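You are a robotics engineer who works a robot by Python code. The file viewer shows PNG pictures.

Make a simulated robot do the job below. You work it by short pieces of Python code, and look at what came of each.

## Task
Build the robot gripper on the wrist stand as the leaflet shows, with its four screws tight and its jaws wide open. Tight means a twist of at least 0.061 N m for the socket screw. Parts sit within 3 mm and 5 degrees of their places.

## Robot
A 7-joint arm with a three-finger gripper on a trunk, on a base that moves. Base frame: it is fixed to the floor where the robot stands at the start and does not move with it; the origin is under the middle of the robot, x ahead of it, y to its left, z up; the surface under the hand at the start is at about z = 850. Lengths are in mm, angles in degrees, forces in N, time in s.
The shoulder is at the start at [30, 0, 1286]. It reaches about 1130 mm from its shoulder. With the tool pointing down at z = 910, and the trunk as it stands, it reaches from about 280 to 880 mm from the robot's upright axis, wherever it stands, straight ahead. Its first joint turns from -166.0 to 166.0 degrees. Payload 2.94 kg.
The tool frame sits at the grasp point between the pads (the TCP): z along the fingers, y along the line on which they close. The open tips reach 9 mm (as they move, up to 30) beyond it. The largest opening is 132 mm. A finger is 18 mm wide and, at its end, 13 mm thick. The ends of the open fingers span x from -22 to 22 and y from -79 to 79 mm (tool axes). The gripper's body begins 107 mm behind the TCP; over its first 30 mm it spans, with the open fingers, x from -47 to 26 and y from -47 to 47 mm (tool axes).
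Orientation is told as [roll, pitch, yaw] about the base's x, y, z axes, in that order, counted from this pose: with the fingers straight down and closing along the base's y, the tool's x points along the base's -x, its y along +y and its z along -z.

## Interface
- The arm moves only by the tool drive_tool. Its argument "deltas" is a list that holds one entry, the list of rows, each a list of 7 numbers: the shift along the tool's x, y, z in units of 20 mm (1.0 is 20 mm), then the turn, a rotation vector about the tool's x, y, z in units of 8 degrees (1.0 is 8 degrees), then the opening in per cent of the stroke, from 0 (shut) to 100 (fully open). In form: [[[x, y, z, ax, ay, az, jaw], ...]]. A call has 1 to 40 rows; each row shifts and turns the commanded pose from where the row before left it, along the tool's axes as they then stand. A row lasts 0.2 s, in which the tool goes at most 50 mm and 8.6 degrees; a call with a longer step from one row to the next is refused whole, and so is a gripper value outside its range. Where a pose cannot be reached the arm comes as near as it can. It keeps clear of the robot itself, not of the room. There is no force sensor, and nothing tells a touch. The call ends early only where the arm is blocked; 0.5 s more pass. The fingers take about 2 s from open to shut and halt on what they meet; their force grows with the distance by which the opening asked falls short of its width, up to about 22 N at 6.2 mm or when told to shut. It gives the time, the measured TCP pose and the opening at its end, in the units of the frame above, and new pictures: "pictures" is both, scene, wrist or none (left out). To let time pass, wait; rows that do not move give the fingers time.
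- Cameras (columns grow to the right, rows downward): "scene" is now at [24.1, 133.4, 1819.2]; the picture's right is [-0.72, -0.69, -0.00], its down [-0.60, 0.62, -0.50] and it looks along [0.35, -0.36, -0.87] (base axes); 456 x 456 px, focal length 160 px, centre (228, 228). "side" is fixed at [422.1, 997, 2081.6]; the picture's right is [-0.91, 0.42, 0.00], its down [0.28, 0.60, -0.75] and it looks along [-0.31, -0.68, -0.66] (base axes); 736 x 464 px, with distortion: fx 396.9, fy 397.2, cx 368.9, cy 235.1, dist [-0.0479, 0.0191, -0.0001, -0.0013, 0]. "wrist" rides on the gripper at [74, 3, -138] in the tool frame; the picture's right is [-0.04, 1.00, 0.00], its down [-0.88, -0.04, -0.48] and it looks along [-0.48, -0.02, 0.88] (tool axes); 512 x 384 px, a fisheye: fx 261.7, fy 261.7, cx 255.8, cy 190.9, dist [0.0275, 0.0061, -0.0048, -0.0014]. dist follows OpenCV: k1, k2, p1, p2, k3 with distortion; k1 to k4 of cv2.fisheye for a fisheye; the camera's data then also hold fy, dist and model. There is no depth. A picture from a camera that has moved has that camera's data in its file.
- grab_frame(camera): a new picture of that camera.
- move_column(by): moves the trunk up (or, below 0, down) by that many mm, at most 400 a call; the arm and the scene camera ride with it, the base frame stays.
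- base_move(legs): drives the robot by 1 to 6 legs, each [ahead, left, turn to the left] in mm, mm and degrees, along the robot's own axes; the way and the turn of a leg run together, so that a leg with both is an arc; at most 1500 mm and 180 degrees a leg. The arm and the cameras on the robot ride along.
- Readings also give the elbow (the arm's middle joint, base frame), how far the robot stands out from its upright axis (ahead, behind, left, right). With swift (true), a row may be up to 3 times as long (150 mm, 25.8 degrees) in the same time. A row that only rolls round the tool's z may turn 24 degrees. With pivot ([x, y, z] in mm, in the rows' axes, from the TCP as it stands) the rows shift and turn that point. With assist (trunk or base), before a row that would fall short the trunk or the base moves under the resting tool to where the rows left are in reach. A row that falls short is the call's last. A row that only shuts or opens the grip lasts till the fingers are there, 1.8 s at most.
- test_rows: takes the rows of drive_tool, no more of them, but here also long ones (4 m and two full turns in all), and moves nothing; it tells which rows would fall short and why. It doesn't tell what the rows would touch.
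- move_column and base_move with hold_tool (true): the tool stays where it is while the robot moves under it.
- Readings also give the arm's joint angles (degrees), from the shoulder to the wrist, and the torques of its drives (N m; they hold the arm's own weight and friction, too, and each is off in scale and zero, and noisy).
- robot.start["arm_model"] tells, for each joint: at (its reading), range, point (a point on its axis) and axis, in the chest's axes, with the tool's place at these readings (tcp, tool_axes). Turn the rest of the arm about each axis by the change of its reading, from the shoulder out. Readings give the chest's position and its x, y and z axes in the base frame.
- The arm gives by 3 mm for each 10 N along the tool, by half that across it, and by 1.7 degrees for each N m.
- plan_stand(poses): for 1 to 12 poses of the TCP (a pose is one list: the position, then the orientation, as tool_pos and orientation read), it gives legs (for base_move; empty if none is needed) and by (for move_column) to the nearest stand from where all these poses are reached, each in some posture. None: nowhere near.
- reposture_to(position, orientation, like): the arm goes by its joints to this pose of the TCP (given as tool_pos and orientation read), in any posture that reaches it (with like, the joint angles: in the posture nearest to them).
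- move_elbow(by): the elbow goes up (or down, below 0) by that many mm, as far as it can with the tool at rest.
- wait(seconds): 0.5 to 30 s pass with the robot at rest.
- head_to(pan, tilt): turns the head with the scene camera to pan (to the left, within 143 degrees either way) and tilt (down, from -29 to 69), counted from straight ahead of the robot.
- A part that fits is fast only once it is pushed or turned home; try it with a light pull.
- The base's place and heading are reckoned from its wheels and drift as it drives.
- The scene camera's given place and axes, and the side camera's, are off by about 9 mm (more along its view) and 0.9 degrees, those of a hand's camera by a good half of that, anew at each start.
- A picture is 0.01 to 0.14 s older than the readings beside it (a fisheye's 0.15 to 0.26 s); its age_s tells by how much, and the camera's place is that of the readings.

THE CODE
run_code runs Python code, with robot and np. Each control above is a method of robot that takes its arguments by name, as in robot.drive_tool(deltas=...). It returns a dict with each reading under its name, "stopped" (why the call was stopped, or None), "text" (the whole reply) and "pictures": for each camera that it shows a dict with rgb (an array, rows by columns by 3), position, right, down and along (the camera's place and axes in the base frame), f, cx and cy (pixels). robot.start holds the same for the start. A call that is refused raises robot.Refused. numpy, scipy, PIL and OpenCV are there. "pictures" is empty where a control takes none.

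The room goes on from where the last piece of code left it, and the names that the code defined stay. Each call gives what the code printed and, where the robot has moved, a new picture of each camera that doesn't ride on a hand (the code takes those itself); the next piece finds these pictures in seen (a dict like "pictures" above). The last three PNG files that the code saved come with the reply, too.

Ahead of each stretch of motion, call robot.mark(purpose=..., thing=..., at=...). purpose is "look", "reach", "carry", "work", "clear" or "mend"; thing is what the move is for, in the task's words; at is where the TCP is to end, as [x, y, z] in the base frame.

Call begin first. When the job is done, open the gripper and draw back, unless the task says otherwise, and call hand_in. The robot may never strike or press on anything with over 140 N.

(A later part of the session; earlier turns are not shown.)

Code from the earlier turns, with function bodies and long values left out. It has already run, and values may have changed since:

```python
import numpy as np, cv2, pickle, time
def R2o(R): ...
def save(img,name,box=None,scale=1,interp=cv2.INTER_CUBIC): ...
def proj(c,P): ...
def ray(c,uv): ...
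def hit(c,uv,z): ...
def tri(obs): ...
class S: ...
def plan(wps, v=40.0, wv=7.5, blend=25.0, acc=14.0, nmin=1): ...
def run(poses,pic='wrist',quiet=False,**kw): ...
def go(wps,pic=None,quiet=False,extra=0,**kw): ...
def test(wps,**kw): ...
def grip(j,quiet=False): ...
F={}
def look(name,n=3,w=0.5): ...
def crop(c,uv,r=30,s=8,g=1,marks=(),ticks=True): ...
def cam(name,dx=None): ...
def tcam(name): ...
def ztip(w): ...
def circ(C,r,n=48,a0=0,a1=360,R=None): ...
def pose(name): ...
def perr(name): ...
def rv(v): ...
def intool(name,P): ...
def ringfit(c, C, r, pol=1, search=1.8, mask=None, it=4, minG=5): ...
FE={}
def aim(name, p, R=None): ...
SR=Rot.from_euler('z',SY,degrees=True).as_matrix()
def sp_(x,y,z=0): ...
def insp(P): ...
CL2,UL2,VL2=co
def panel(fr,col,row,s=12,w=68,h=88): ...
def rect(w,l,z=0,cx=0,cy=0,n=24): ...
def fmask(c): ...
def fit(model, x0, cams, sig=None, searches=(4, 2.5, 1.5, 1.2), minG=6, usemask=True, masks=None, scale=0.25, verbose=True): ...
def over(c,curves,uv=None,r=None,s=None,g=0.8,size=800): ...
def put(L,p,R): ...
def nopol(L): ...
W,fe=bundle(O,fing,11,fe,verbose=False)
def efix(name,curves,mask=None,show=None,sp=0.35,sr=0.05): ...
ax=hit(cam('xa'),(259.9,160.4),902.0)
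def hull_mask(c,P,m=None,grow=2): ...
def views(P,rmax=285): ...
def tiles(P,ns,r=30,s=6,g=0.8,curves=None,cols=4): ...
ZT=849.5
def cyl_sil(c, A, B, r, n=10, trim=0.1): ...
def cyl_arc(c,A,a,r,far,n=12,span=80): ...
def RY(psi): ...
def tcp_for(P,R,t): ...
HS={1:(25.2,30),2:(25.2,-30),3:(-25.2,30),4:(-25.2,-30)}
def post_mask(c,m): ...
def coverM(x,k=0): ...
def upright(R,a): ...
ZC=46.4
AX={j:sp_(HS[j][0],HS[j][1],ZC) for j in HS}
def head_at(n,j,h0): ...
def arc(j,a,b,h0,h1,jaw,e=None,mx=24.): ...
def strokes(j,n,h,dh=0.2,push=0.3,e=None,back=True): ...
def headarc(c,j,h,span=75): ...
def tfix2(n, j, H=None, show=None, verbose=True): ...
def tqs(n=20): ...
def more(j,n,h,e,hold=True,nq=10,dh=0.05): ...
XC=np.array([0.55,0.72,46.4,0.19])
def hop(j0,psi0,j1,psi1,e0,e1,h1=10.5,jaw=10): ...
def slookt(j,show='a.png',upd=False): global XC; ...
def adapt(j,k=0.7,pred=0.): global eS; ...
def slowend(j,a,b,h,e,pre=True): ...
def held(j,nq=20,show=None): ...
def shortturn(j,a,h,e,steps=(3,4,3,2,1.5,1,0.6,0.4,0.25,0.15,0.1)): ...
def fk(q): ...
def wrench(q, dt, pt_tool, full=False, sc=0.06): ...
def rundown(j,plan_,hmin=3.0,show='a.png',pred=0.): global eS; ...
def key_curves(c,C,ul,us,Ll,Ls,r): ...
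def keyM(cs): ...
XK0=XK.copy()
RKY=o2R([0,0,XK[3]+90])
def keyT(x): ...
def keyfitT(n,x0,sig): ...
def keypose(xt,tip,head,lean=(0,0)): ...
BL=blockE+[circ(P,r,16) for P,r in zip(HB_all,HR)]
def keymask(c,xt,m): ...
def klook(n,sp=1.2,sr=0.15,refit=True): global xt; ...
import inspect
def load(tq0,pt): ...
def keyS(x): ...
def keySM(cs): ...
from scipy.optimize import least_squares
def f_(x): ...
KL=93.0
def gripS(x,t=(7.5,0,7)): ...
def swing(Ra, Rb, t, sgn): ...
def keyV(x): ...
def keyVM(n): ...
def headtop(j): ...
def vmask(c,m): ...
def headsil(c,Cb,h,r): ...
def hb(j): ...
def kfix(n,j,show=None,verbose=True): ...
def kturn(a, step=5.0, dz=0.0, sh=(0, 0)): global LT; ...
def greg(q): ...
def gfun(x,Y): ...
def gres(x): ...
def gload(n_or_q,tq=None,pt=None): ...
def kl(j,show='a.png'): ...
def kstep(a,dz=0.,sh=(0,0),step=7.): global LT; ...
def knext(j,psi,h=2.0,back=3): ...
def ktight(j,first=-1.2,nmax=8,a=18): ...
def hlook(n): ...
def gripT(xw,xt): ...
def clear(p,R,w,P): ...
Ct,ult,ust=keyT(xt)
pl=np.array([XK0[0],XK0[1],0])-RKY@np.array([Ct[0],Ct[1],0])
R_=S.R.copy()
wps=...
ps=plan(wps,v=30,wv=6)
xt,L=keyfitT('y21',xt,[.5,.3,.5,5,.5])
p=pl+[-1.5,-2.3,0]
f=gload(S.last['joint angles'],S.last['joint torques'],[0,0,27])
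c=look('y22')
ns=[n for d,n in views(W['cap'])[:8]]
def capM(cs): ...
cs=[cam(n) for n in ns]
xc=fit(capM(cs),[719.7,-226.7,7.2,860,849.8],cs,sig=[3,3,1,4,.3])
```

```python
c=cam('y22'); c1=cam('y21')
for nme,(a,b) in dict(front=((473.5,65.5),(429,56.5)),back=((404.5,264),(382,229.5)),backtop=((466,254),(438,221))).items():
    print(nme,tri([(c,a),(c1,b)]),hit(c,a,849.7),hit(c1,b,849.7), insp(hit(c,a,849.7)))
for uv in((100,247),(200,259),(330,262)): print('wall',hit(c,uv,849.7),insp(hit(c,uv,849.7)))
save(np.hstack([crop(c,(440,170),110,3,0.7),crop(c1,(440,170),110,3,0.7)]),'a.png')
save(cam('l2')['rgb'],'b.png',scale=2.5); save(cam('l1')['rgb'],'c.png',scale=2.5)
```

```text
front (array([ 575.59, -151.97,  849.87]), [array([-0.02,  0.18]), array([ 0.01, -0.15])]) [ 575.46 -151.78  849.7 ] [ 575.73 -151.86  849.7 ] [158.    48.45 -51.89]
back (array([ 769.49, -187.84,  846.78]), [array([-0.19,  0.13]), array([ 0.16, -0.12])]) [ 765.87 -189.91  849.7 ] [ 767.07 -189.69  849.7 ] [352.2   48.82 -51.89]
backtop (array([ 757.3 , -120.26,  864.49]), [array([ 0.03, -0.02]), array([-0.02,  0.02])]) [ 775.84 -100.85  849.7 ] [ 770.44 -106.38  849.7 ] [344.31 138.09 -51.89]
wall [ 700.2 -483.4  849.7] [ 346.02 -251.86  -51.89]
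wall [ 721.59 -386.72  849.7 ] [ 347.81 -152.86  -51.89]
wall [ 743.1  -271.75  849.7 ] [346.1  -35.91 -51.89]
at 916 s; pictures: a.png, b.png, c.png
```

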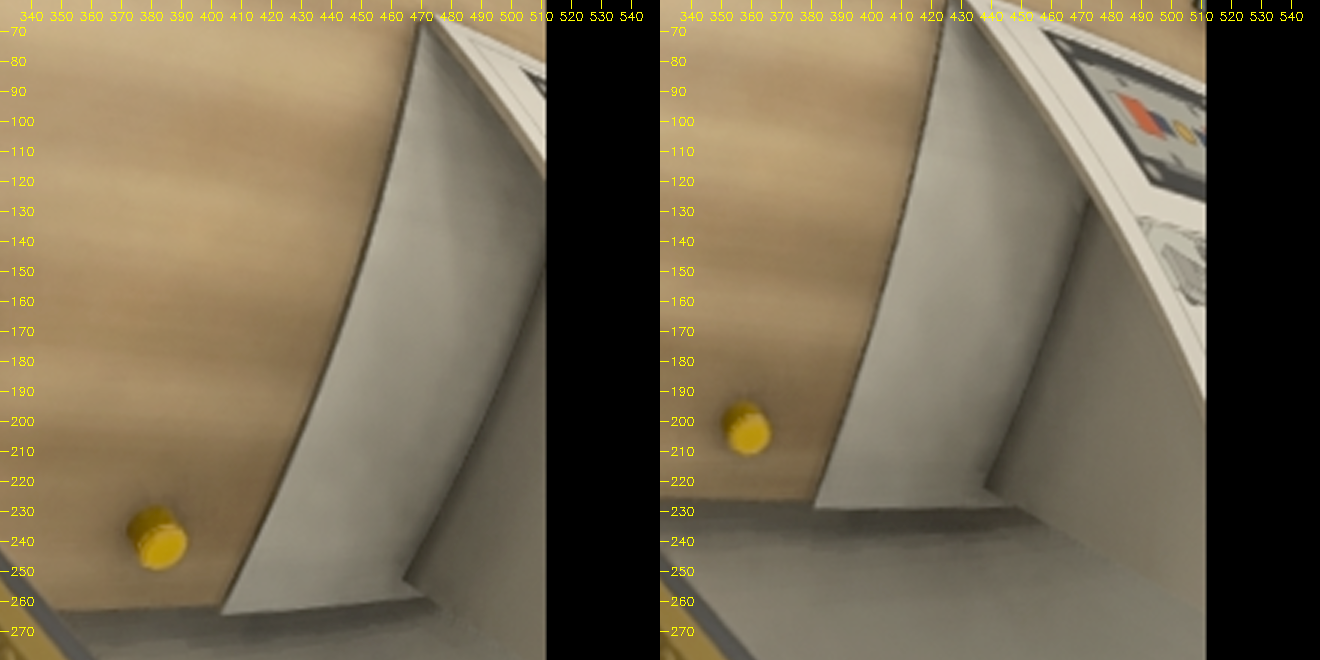

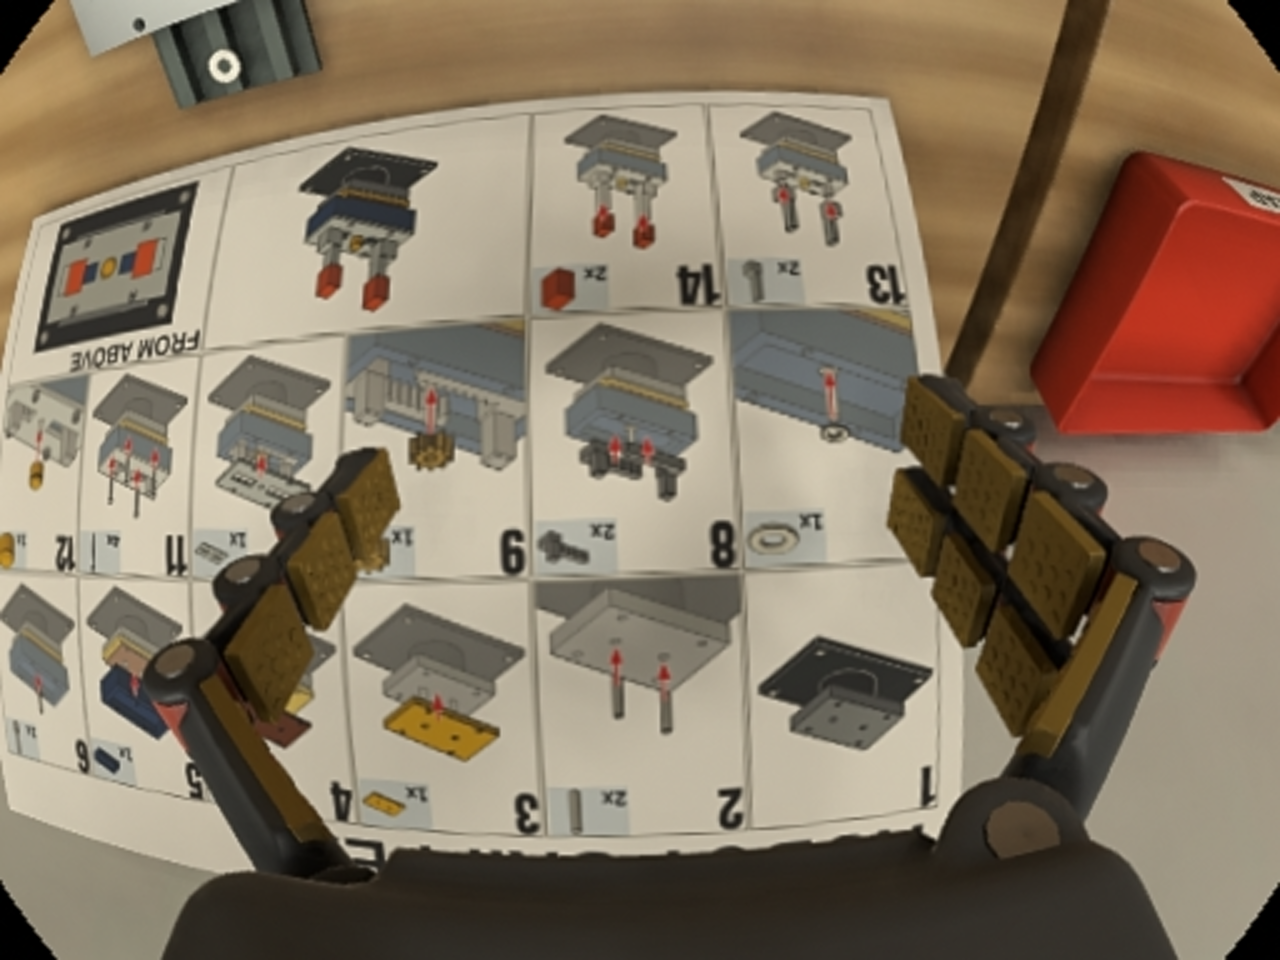

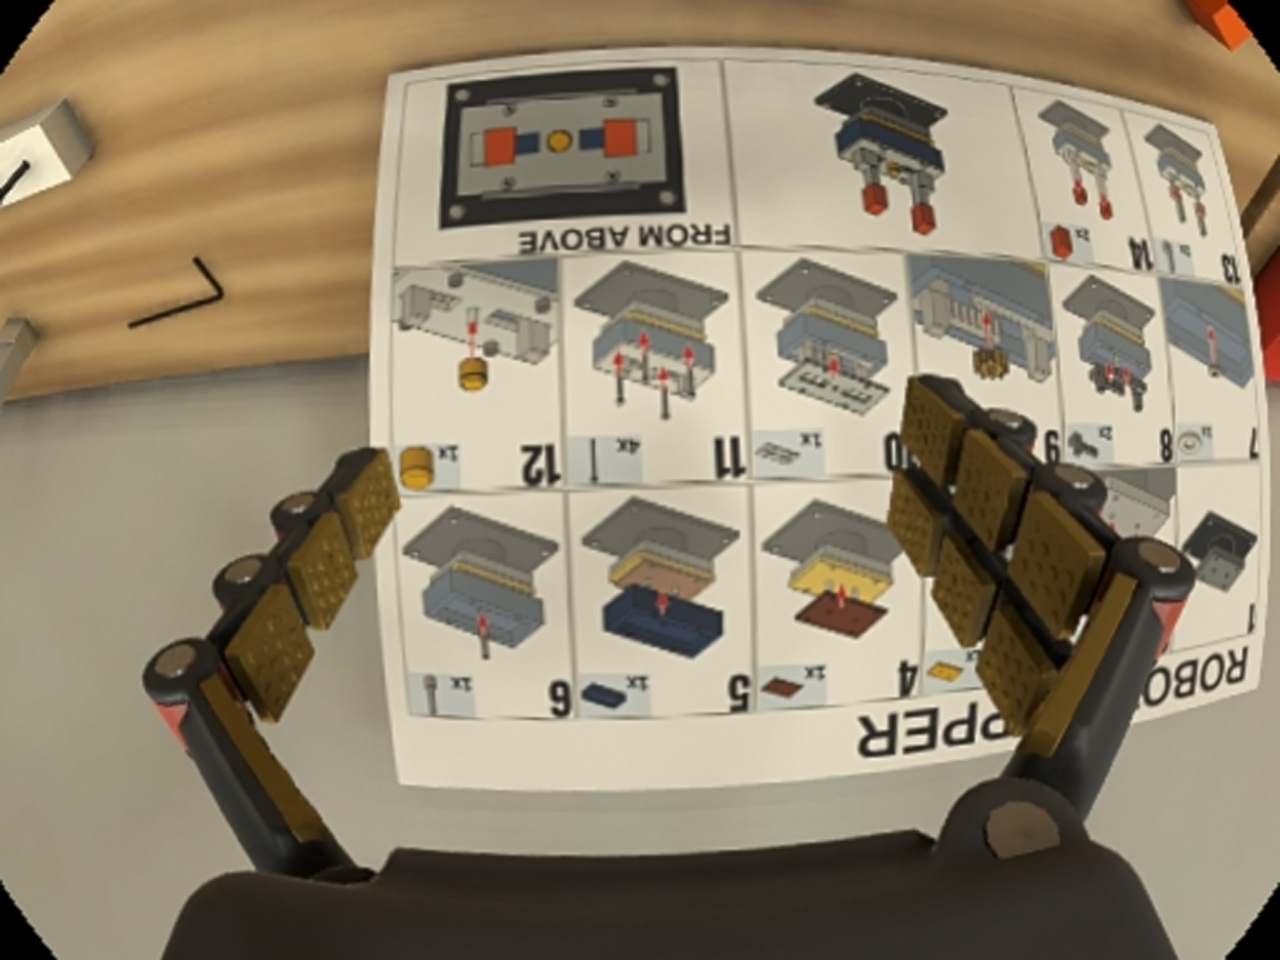

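```python
tc=tcam('y22')
def onx(uv,x):
    d=ray(tc,uv); return tc['position']+d*(x-tc['position'][0])/d[0]
for uv in((34,383),(45,351),(60,348),(470,383),(460,350),(450,341),(250,340),(430,325),(408,332)): print(uv,onx(uv,26),onx(uv,22))
sd=[robot.grab_frame(camera='side')['pictures']['side'] for i in range(6)]; s_=dict(sd[0]); s_['rgb']=np.mean([a['rgb'].astype(float) for a in sd],0).astype(np.uint8)
save(crop(s_,(170,245),45,10,0.7),'a.png')
print(insp(CL2),SR.T@UL2,SR.T@VL2)
c=cam('l1')
for uv in((155,30),(160,314),(504,276),(487,52)):
    d=ray(c,uv); nn=np.cross(UL2,VL2); P=c['position']+d*((CL2-c['position'])@nn)/(d@nn); print(insp(P)+[0,0,51.9])
```

```text
(34, 383) [  26.    -49.83 -127.94] [  22.    -53.85 -127.19]
(45, 351) [  26.    -50.97 -119.01] [  22.    -55.07 -117.56]
(60, 348) [  26.    -46.84 -117.02] [  22.    -50.62 -115.42]
(470, 383) [  26.     41.84 -128.75] [  22.     45.02 -128.07]
(460, 350) [  26.     43.2  -120.55] [  22.     46.49 -119.23]
(450, 341) [  26.     41.8  -117.59] [  22.     44.98 -116.03]
(250, 340) [  26.     -2.09 -109.56] [  22.     -2.35 -107.37]
(430, 325) [  26.     38.75 -112.1 ] [  22.     41.69 -110.11]
(408, 332) [  26.     32.51 -112.45] [  22.     34.96 -110.49]
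[228.84 253.92  83.37] [ 0.01 -1.    0.01] [0.5  0.   0.87]
[157.4   43.34   7.59]
[306.25  44.62 267.29]
[304.04 466.26 269.53]
[155.71 463.7   10.73]
at 916 s; pictures: a.png
```

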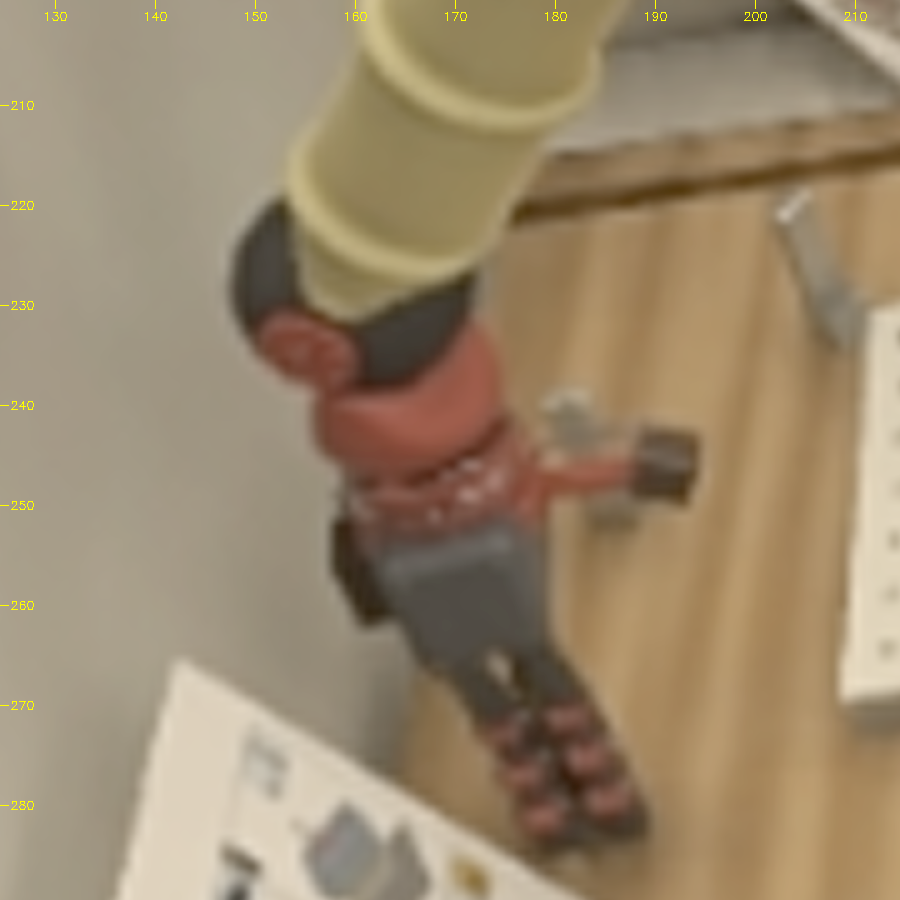

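```python
go([(S.p+[0,0,-0.7],None,None)],quiet=True); grip(9,quiet=True)
CAP=np.array([xc[0],xc[1],849.8]); CH=11.5
Rcap=rv(SR@np.array([5.,-5.,0]))@RY(0); print(SR.T@Rcap[:,2],ztip(14),ztip(26))
pg=tcp_for(CAP+[0,0,4.5],Rcap,[0,0.6,ztip(14)+0.4]); print(pg)
robot.mark(purpose='reach',thing='yellow cap',at=list(pg))
pc,Rc=aim('y22',pg,Rcap)
wps=[(S.p+[0,0,35],None,9),(pc+SR@np.array([-12,-35,36]),Rc,21),(pc+[0,0,24],Rc,21)]
test(wps); go(wps,v=30)
c=look('y23'); efix('y23',BL,fmask(cam('y23')),sp=.5,sr=.06); save(c['rgb'],'a.png',scale=2); print(gload('y23',pt=[0,0,-120]))
```

```text
[ 0.09  0.09 -0.99] 27.07473858242988 28.090267661758325
[ 716.11 -229.39  881.51]
every row is in reach
t 919.1 pos [715.0, -229.7, 906.2] ori [4.7, -4.6, -11.4] w 28.1 err [-1.   2.4  0.1] [-0.02  0.29  0.08] 
  q [20.7, 51.5, 18.6, 69.7, 9.3, 36.4, -16.8] tq [0.99, -39.45, -22.91, -10.91, 0.26, -0.18, 0.03] chest z 1289.9
y23 efix dx [0. 0. 0. 0. 0. 0.] pose [ 714.72 -229.63  906.37] [  4.84  -4.56 -11.35] err [-1.27  2.51  0.24] [0.13 0.3  0.14]
[-1.37 -0.87  0.26 -0.07]
at 920 s; pictures: scene, side, a.png
```

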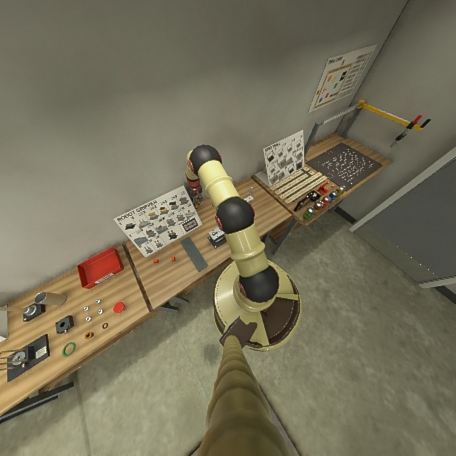

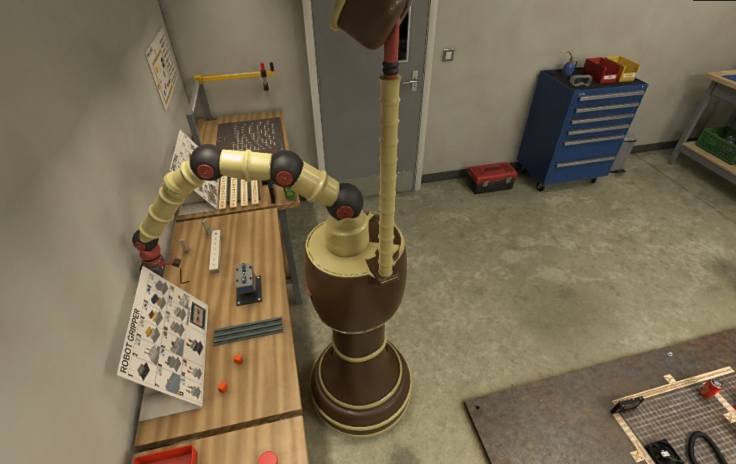

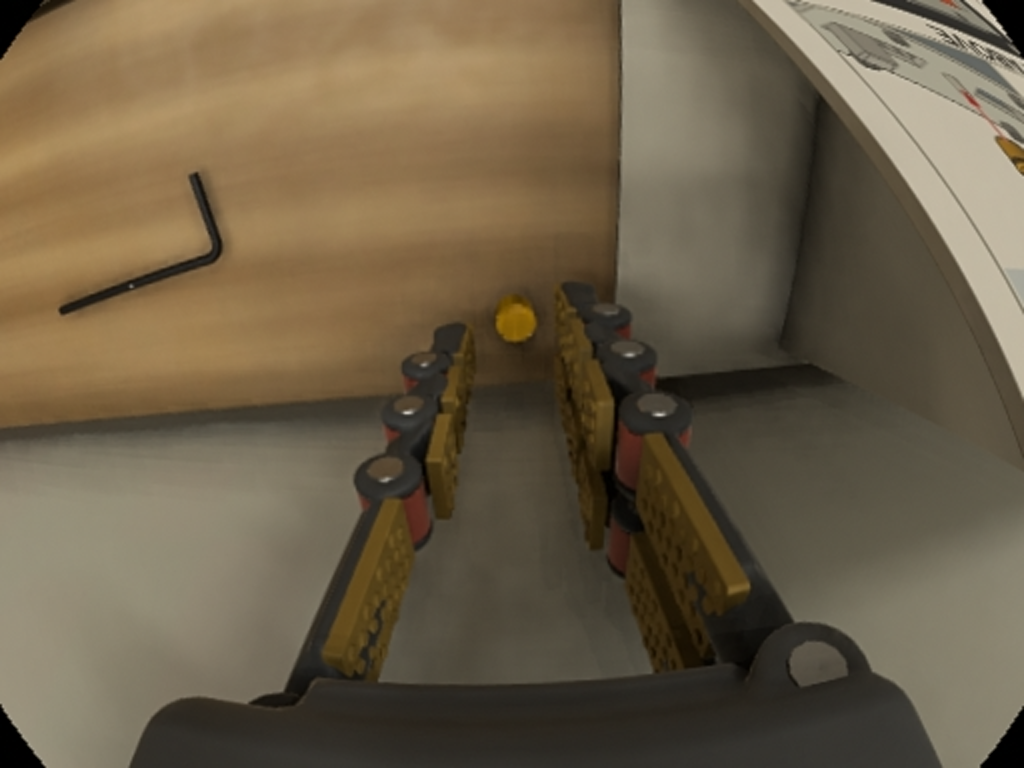

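```python
c=cam('y23'); print('key corner',hit(c,(109,127),851.5),'tip',hit(c,(30,155.5),851.5))
x1=fit(capM([c]),xc,[c],sig=[2,2,.1,.2,.1]); CAP[:2]=x1[:2]
pg=tcp_for(CAP+[0,0,4.5],Rcap,[0,0.6,ztip(14)+0.4]); pc,Rc=aim('y23',pg,Rcap)
go([(pc+[0,0,10],Rc,16),(pc,Rc,16)],v=7,acc=3)
c=look('y24'); c=cam('y24'); x2=fit(capM([c]),x1,[c],sig=[2,2,.1,.2,.1]); print(intool('y24',[x2[0],x2[1],854.3]),pose('y24')[0]-pg,gload('y24',pt=[0,0,27]))
save(np.hstack([crop(c,(257,178),30,12,0.7),crop(c,(257,178),30,12,0.7,[proj(c,q) for q in capM([c])(x2,0)])]),'a.png')
```

```text
key corner [ 659.43 -328.43  851.5 ] tip [ 652.52 -420.    851.5 ]
fit [ 718.55 -225.73    7.33  861.17  849.95] sd [0.09 0.05 0.04 0.17 0.1 ] n 47 inl 0.91 med 0.19
t 920.9 pos [718.1, -229.0, 881.6] ori [5.0, -5.0, -11.4] w 20.7 err [1.2 1.7 0.3] [0.11 0.29 0.39] 
  q [20.6, 53.8, 19.1, 68.3, 10.1, 34.7, -17.5] tq [-0.44, -39.42, -22.08, -10.42, 0.22, -0.25, -0.11] chest z 1289.9
fit [ 719.68 -226.96    7.43  861.04  849.99] sd [0.12 0.05 0.04 0.18 0.1 ] n 43 inl 0.86 med 0.17
[ 0.87 -0.67 27.44] [ 2.24 -0.17  0.15] [0.06 0.21 0.33 0.02]
at 921 s; pictures: scene, side, a.png
```

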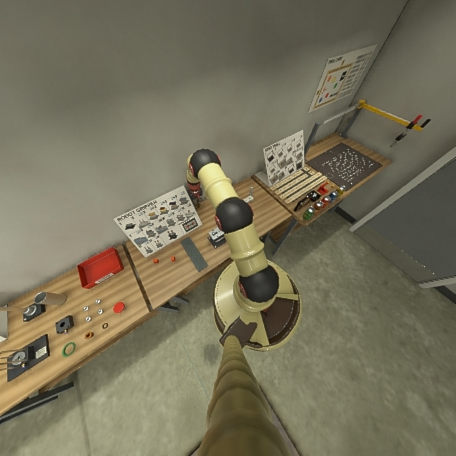

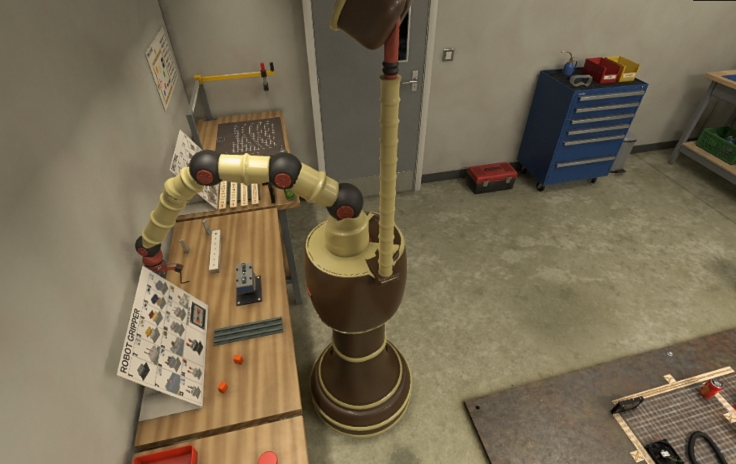

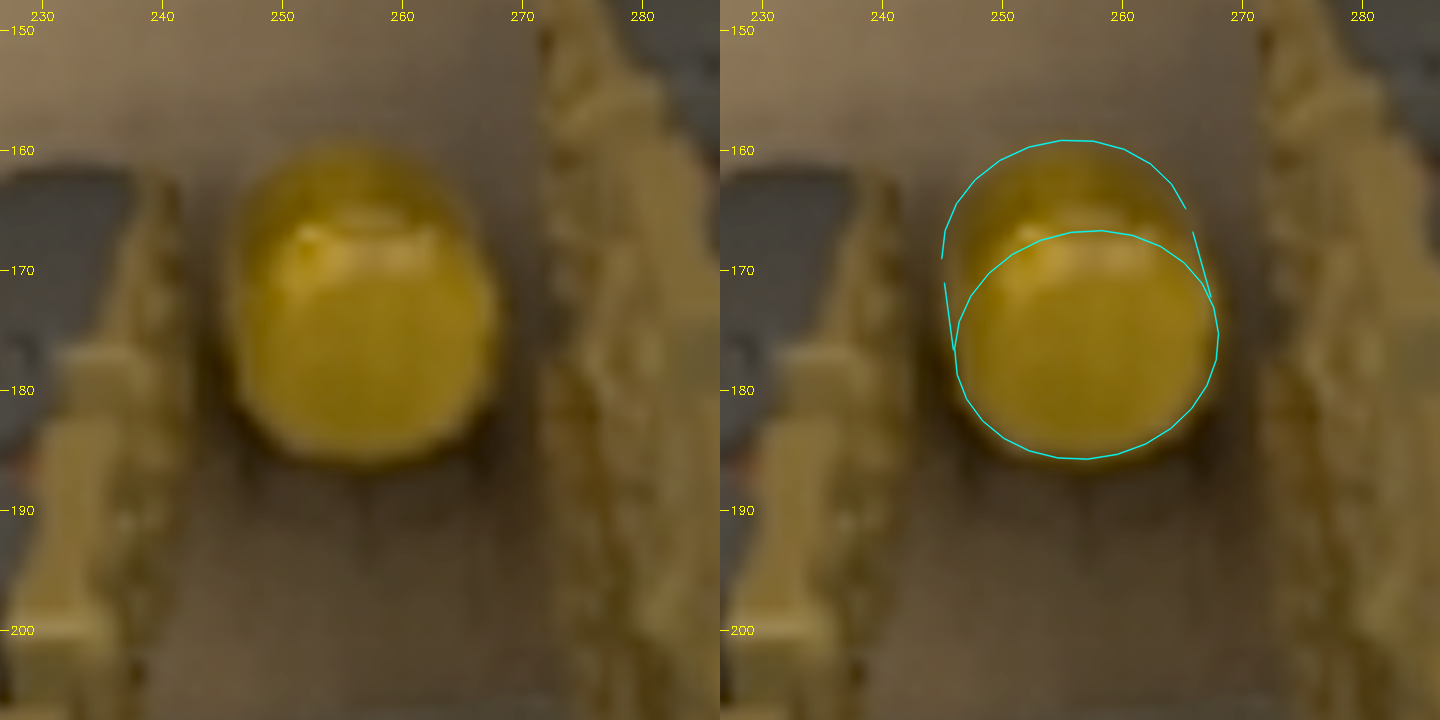

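```python
run([(S.p+S.R@np.array([0.6,-1.0,0.4]),S.R,13.5)],pic=None,quiet=True); grip(0); print(gload(S.last['joint angles'],S.last['joint torques'],[0,0,27]))
robot.mark(purpose='carry',thing='yellow cap',at=list(sp_(0,0,80)))
go([(S.p+[0,0,14],None,None),(S.p+SR@np.array([-20,-25,45]),None,None)],v=15,acc=5)
c=look('y25',5); c=tcam('y25'); save(np.hstack([crop(tcam('y24'),(257,178),30,12,0.7),crop(c,(257,178),30,12,0.7)]),'a.png')
```

```text
t 923.0 pos [717.1, -228.4, 881.5] ori [5.0, -5.3, -11.8] w 13.2 err [1.  3.1 0.8] [ 0.05 -0.   -0.01] 
  q [20.7, 53.6, 19.3, 68.5, 10.5, 34.2, -17.6] tq [0.29, -39.22, -22.3, -10.41, 0.14, -0.18, 0.08] chest z 1289.9
[0.25 0.15 0.47 0.07]
t 924.6 pos [692.6, -249.6, 925.2] ori [5.0, -5.3, -11.8] w 13.2 err [ 1.   2.5 -0.5] [ 0.05 -0.   -0.01] 
  q [23.0, 47.3, 20.1, 73.4, 10.6, 35.1, -20.0] tq [-0.22, -37.4, -23.19, -11.83, 0.18, -0.02, 0.01] chest z 1291.3
at 925 s; pictures: scene, side, a.png
```

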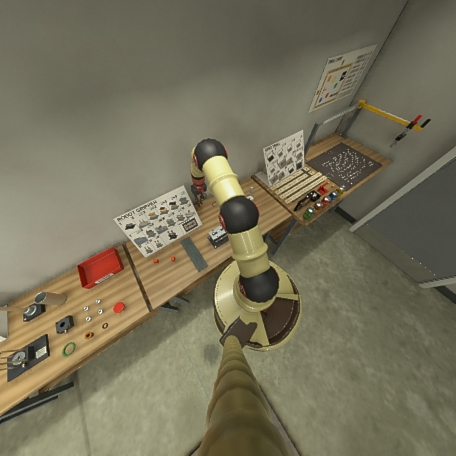

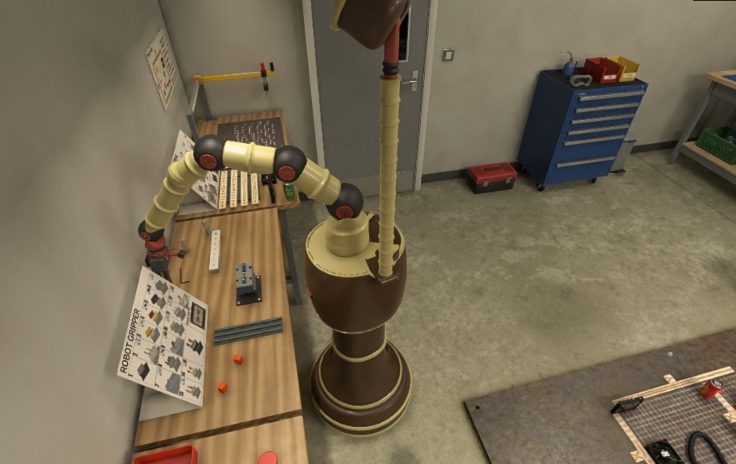

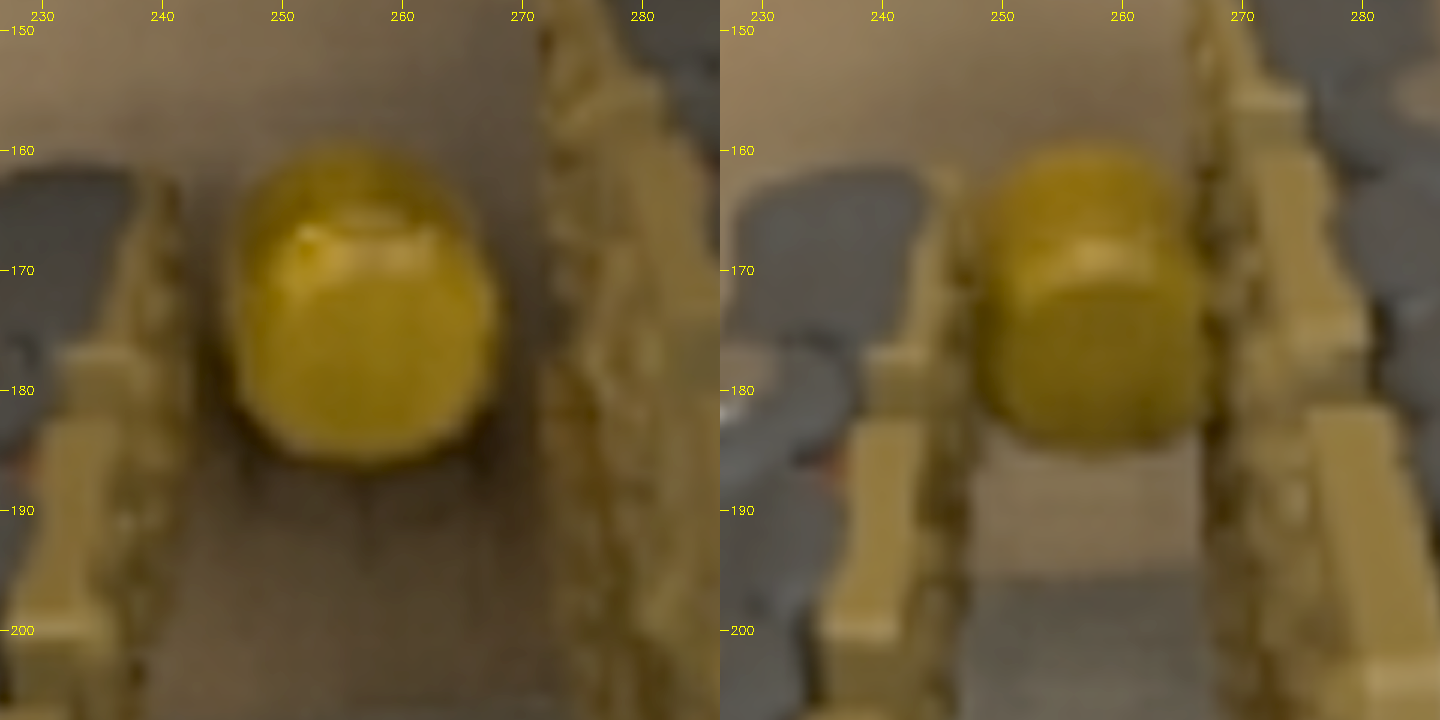

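```python
def capT(tc,x,r=7.15,rt=5.7,H=11.7,ch=1.6):
    # x: bottom centre in the tool, tilt about x, y
    a=rv([x[3],x[4],0])@np.array([0,0,-1.]); B=np.array(x[:3]); e1=np.cross(a,[0,1,0]); e1/=np.linalg.norm(e1); Q=np.stack([e1,np.cross(a,e1),a],1)
    return [cyl_arc(tc,B,a,r,False,14,55),cyl_arc(tc,B+a*H,a,rt,False,12,55),cyl_arc(tc,B+a*(H-ch),a,r,True,14,50),cyl_arc(tc,B+a*(H-ch),a,r,False,12,50)]
P,R_=pose('y24'); b0=intool('y24',[x2[0],x2[1],849.9]); up=R_.T@[0,0,1.]; print(b0,up)
t0=[np.degrees(np.arcsin(up[1])),-np.degrees(np.arcsin(up[0]))]; print(t0, rv([*t0,0])@[0,0,-1.])
import matplotlib; matplotlib.use('Agg'); import matplotlib.pyplot as plt
fig,ax=plt.subplots(2,1,figsize=(12,8))
for k,(n,u) in enumerate((('y24',256.3),('y25',257.3))):
    im=F[n]['rgb'].astype(float); v=np.arange(152,194); pr=im[152:194,int(u)-1:int(u)+3].mean(1)
    Y=pr@[.299,.587,.114]
    ax[k].plot(v,pr[:,0],'r.-',v,pr[:,1],'g.-',v,pr[:,2],'b.-',v,Y,'k.-'); ax[k].grid(); ax[k].set_xticks(range(152,194,2))
fig.savefig('a.png')
tc=tcam('y24'); print([proj(tc,q)[len(q)//2-1:len(q)//2+1].mean(0) for q in capT(tc,[*b0,*t0])])
print([proj(tc,q)[len(q)//2-1:len(q)//2+1].mean(0) for q in capT(tc,[0,0.6,b0[2],0,0])])
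```

```text
[ 1.26 -1.05 31.8 ] [-0.09  0.09 -0.99]
[np.float64(4.996405367945316), np.float64(5.005746571112171)] [-0.09  0.09 -0.99]
Traceback (most recent call last):
  File "code233", line 7, in <module>
    import matplotlib; matplotlib.use('Agg'); import matplotlib.pyplot as plt
    ^^^^^^^^^^^^^^^^^
ModuleNotFoundError: No module named 'matplotlib'
at 925 s; pictures: none, as the robot has not moved
```

```python
A=[]
for n,u in (('y24',256.3),('y25',257.3)):
    im=F[n]['rgb'].astype(float); pr=im[154:192,int(u)-1:int(u)+3].mean(1); A.append(np.c_[pr,pr@[.299,.587,.114]])
for i,v in enumerate(range(154,192)): print(v,A[0][i].round(0),A[1][i].round(0))
tc=tcam('y24'); print([proj(tc,q)[len(q)//2-1:len(q)//2+1].mean(0) for q in capT(tc,[*b0,*t0])])
print([proj(tc,q)[len(q)//2-1:len(q)//2+1].mean(0) for q in capT(tc,[0,0.6,b0[2],0,0])])
```

```text
154 [74. 59. 39. 61.] [88. 68. 42. 71.]
155 [71. 56. 37. 58.] [85. 66. 42. 69.]
156 [69. 54. 36. 57.] [83. 64. 40. 67.]
157 [69. 54. 37. 57.] [81. 62. 38. 65.]
158 [68. 53. 32. 55.] [81. 61. 34. 64.]
159 [72. 54. 26. 56.] [88. 65. 30. 68.]
160 [76. 56. 17. 58.] [101.  73.  24.  76.]
161 [80. 58.  8. 59.] [112.  80.  17.  82.]
162 [83. 58.  4. 59.] [111.  78.   8.  79.]
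163 [85. 60.  3. 61.] [110.  76.   4.  78.]
164 [86. 60.  2. 61.] [109.  76.   5.  78.]
165 [99. 71. 11. 73.] [111.  78.   8.  80.]
166 [112.  82.  18.  84.] [115.  81.  11.  83.]
167 [112.  79.  10.  81.] [120.  86.  14.  88.]
168 [134.  98.  27. 101.] [139. 104.  30. 106.]
169 [138. 102.  29. 104.] [144. 108.  34. 111.]
170 [131.  96.  22.  98.] [131.  98.  28. 100.]
171 [120.  86.  12.  88.] [108.  78.  14.  80.]
172 [114.  81.   6.  82.] [88. 62.  2. 63.]
173 [113.  82.   6.  82.] [86. 62.  5. 63.]
174 [111.  80.   6.  81.] [84. 61.  5. 62.]
175 [109.  78.   5.  79.] [83. 60.  5. 61.]
176 [108.  78.   6.  78.] [83. 60.  4. 60.]
177 [106.  76.   5.  77.] [84. 61.  6. 62.]
178 [104.  74.   4.  75.] [83. 60.  5. 61.]
179 [100.  72.   3.  72.] [81. 58.  5. 59.]
180 [98. 70.  3. 71.] [76. 55.  4. 56.]
181 [96. 68.  3. 69.] [72. 52.  4. 52.]
182 [94. 68.  2. 68.] [68. 48.  4. 49.]
183 [94. 67.  4. 68.] [66. 47.  4. 48.]
184 [92. 67. 10. 68.] [64. 46.  5. 47.]
185 [78. 56. 11. 57.] [70. 51. 16. 53.]
186 [50. 34.  4. 35.] [84. 65. 34. 67.]
187 [32. 20.  2. 22.] [96. 77. 48. 79.]
188 [31. 20.  7. 22.] [99. 80. 51. 82.]
189 [33. 22. 10. 24.] [96. 77. 48. 80.]
190 [36. 26. 13. 27.] [94. 75. 46. 77.]
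191 [39. 28. 15. 30.] [96. 75. 48. 78.]
[array([253.65, 159.72]), array([255.69, 169.65]), array([258.71, 184.36]), array([255.07, 166.61])]
[array([257.51, 160.7 ]), array([257.85, 169.49]), array([258.46, 185.5 ]), array([257.73, 166.5 ])]
at 925 s; pictures: none, as the robot has not moved
```

```python
def vv(tc,x,**k): return np.array([proj(tc,q)[len(q)//2-1:len(q)//2+1].mean(0)[1] for q in capT(tc,x,**k)])[:3]
o=least_squares(lambda p:np.r_[(vv(tc,[b0[0]+p[0],b0[1],b0[2],*t0],H=p[1],rt=p[2])-[159.7,170.5,185.35])/.1,(p[2]-5.7)/.5,p[0]/.4],[0,12.5,5.7]); print(o.x,o.fun); pH=o.x
o2=least_squares(lambda p:np.r_[(vv(tc,[p[0],0.35,b0[2],0,p[1]],H=pH[1],rt=pH[2])-[160.4,170.7,185.85])/.2,(p[1]-2.5)/3],[0,2]); print(o2.x,o2.fun)
hcap=[o2.x[0],0.35,b0[2],0,o2.x[1]]
im1=crop(tcam('y25'),(257,175),20,18,0.7,[proj(tc,q) for q in capT(tc,hcap,H=pH[1],rt=pH[2])])
# axle top
ns=[n for d,n in views(sp_(0,0,57))[:40] if n[0] in 'tz']; print(ns)
ns2=['z4','z5','z6','z8','z9','z11','z12','z13','z18','z19','z25']
cs=[cam(n) for n in ns2]
xa=fit(lambda x,k:[circ(sp_(x[0],x[1],x[2]),x[3],20)],[0,0,56.8,2.8],cs,sig=[1,1,1,.5],searches=(1.5,1.2,1))
save(im1,'a.png'); save(tiles(sp_(0,0,55),ns2+['z16'],r=10,s=16,curves=[circ(sp_(*xa[:3]),xa[3],20)]),'b.png')
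```

```text
[ 0.01 12.99  5.77] [ 0.    0.02 -0.02  0.14  0.03]
[0.57 3.12] [-1.07 -0.48  1.62  0.21]
['t12', 't13', 't14', 't15', 't17', 't11', 't16', 't27', 't28', 't29', 't31', 't26', 't30', 't32', 't33']
fit [ 0.72  0.61 55.83  2.56] sd [0.05 0.05 0.21 0.03] n 199 inl 0.73 med 0.29
at 925 s; pictures: a.png, b.png
```

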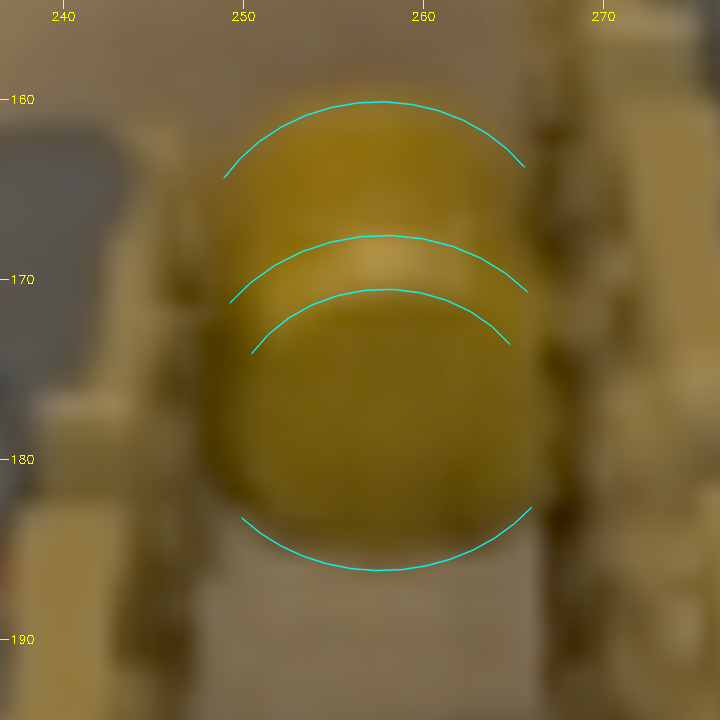

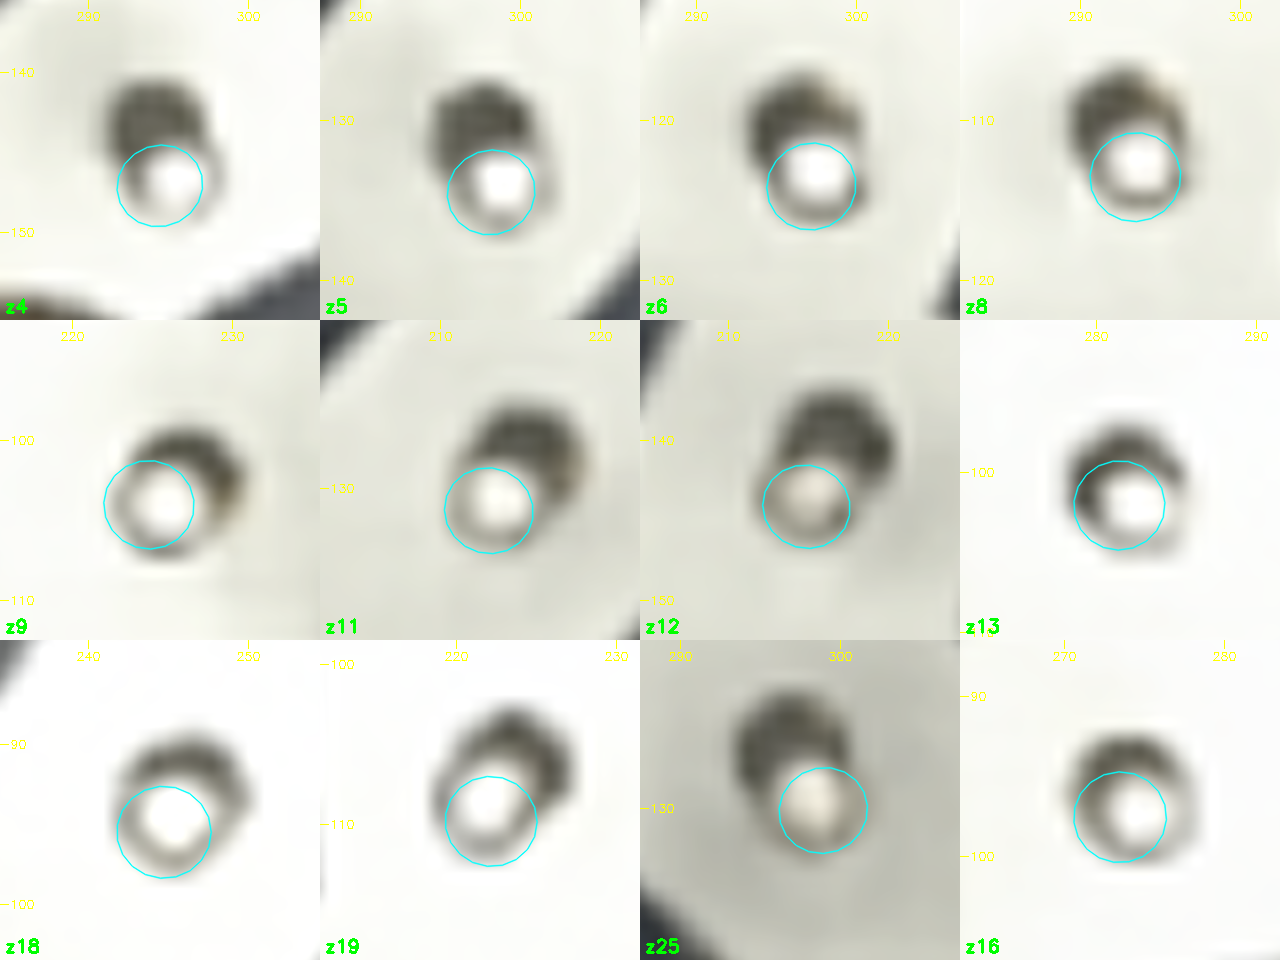

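```python
ob=[]
for n in ['z4','z5','z6','z7','z8','z9','z10','z11','z12','z13','z14','z15','z16','z18','z19','z25']:
    c=cam(n); uv,rr,e=ringfit(c,sp_(0,0.3,56),1.95,pol=-1,search=1.2,minG=3)
    if uv is not None: ob.append((c,uv)); print(n,uv,round(rr,2),round(e,2))
Pa,res=tri(ob); print(insp(Pa),res)
save(tiles(Pa,ns2+['z16'],r=10,s=16,curves=[circ(Pa,2,20),circ(Pa-[0,0,1],3,20)]),'b.png')
```

```text
z4 [295.48 146.44] 1.41 0.11
z5 [298.94 133.73] 1.5 0.09
z6 [297.61 122.92] 1.59 0.15
z7 [296.43 119.04] 1.58 0.18
z8 [293.72 112.39] 1.53 0.12
z9 [226.25 103.79] 1.62 0.12
z10 [226.54 104.82] 1.54 0.15
z11 [213.99 130.4 ] 1.58 0.09
z12 [215.6  142.77] 1.4 0.19
z13 [282.48 101.85] 1.5 0.14
z14 [283.76 100.74] 1.53 0.12
z15 [276.2   95.97] 1.43 0.11
z16 [274.75  97.  ] 1.46 0.12
z18 [245.57  94.26] 1.7 0.12
z19 [222.28 108.15] 1.62 0.25
z25 [298.06 128.96] 1.58 0.19
[-0.38  0.66 54.91] [array([-0.1 , -0.18]), array([-0.07, -0.34]), array([ 0.02, -0.05]), array([-0.01, -0.04]), array([-0.14, -0.2 ]), array([-0.12,  0.04]), array([-0.08,  0.02]), array([ 0.07, -0.02]), array([-0.01,  0.12]), array([0.1 , 0.09]), array([0.14, 0.1 ]), array([0.13, 0.23]), array([-0.09,  0.18]), array([-0.01,  0.12]), array([0.02, 0.28]), array([-0.07,  0.11])]
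at 925 s; pictures: b.png
```

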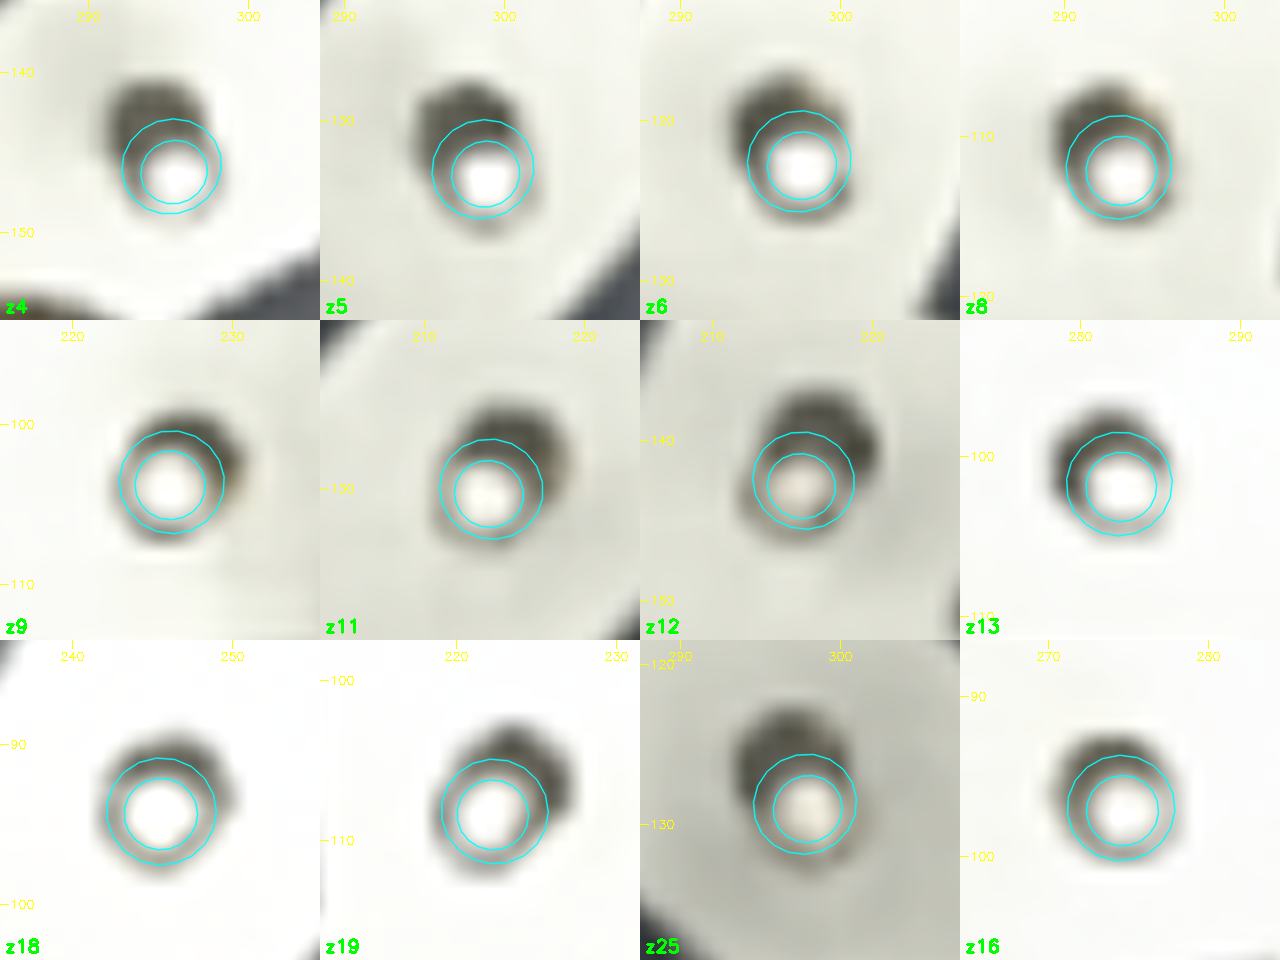

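```python
AXL=np.array([-0.38,0.66]); BC=np.array([0.55,0.35,31.8]); acap=rv([0,3.0,0])@np.array([0,0,1.])
Rc0=upright(RY(0),acap); print(R2o(Rc0))
eC=np.array([0.2,2.6,0.0]); p=tcp_for(sp_(*AXL,61),Rc0,BC)-eC
go([(S.p+SR@np.array([-70,-15,70]),None,None),(p+[25,-5,38],Rc0,None),(p+[0,0,20],Rc0,None),(p,Rc0,None)])
def sfix(n,extra=None,show='a.png',upd=True):
    # camera correction from cover, bolts and screw heads
    if n not in F: look(n,4)
    F[n]['dx']=np.zeros(6); c=cam(n); m0=post_mask(c,fmask(c))
    if extra is not None:
        for Pm in extra(c): m0=hull_mask(c,Pm,m0)
    m=m0.copy()
    for k in HS: m=hull_mask(c,np.vstack([circ(AX[k]+[0,0,z],4.5,12) for z in(0,5.5)]),m)
    body=hull_mask(c,np.vstack([np.vstack(put(rect(63,123),sp_(0,0,z),SR)) for z in(ZC,3)]),m.copy())
    def runs(q,mm):
        uv=np.round(proj(c,q)).astype(int); ok=(uv[:,0]>3)&(uv[:,0]<508)&(uv[:,1]>3)&(uv[:,1]<380); ok[ok]=mm[uv[ok,1],uv[ok,0]]==0
        out=[]; s=None
        for i,o in enumerate(list(ok)+[False]):
            if o and s is None: s=i
            if not o and s is not None:
                if i-s>=3: out.append(slice(s,i))
                s=None
        return out
    L=[]
    for b in('b1','b2','b3','b4'):
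        q=circ(W[b],FE[b][0],24); rr=runs(q,body)
        if len(rr)==1 and rr[0]==slice(0,24): L.append(q)
    L+=[q[s] for q in nopol(coverM(XC)) for s in runs(q,m)]
    L+=[q[s] for k in HS for q in headsil(c,hb(k),4.3,3.8) for s in runs(q,m0)]
    M=lambda x,kk:[(q-c['P']-x[:3])@rv(x[3:6])+c['P'] for q in L]
    x=fit(M,[0]*6,[c],sig=[.6,.6,.4,.05,.05,.06],usemask=False,searches=(3,2,1.5,1.2),minG=4,verbose=False)
    F[n]['dx']=x.copy(); c=cam(n); print(n,'dx',x,'err',*perr(n))
    if show: save(over(c,L,size=1000),show)
    return c
HO={1:np.array([0.35,-0.12]),2:np.array([0.15,0.02]),3:np.array([0.15,-0.08]),4:np.array([0.35,0.0])}
capm=lambda c:[np.array([c['P']+c['R']@q for z in(18,32) for q in circ([0.5,0.3,z],7.6,12)])]
c=sfix('c0',capm); print(insp(c['P']+c['R']@BC),SR.T@c['R']@acap)
```

```text
[  0.    -3.   -11.43]
t 927.7 pos [408.8, -166.6, 994.5] ori [0.0, -2.8, -11.3] w 13.2 err [-0.6  3.3  0.1] [0.04 0.19 0.13] 
  q [24.5, 10.2, 34.2, 117.0, 2.5, 15.7, -15.6] tq [0.86, -21.25, -16.83, -6.82, 0.03, -0.29, -0.05] chest z 1290.9
c0 dx [ 0.01 -0.61  0.13 -0.01  0.02 -0.03] err [-0.09  1.96 -0.13] [0.08 0.17 0.1 ]
[-0.64  0.01 60.87] [-0.  0. -1.]
at 928 s; pictures: scene, side, a.png
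```

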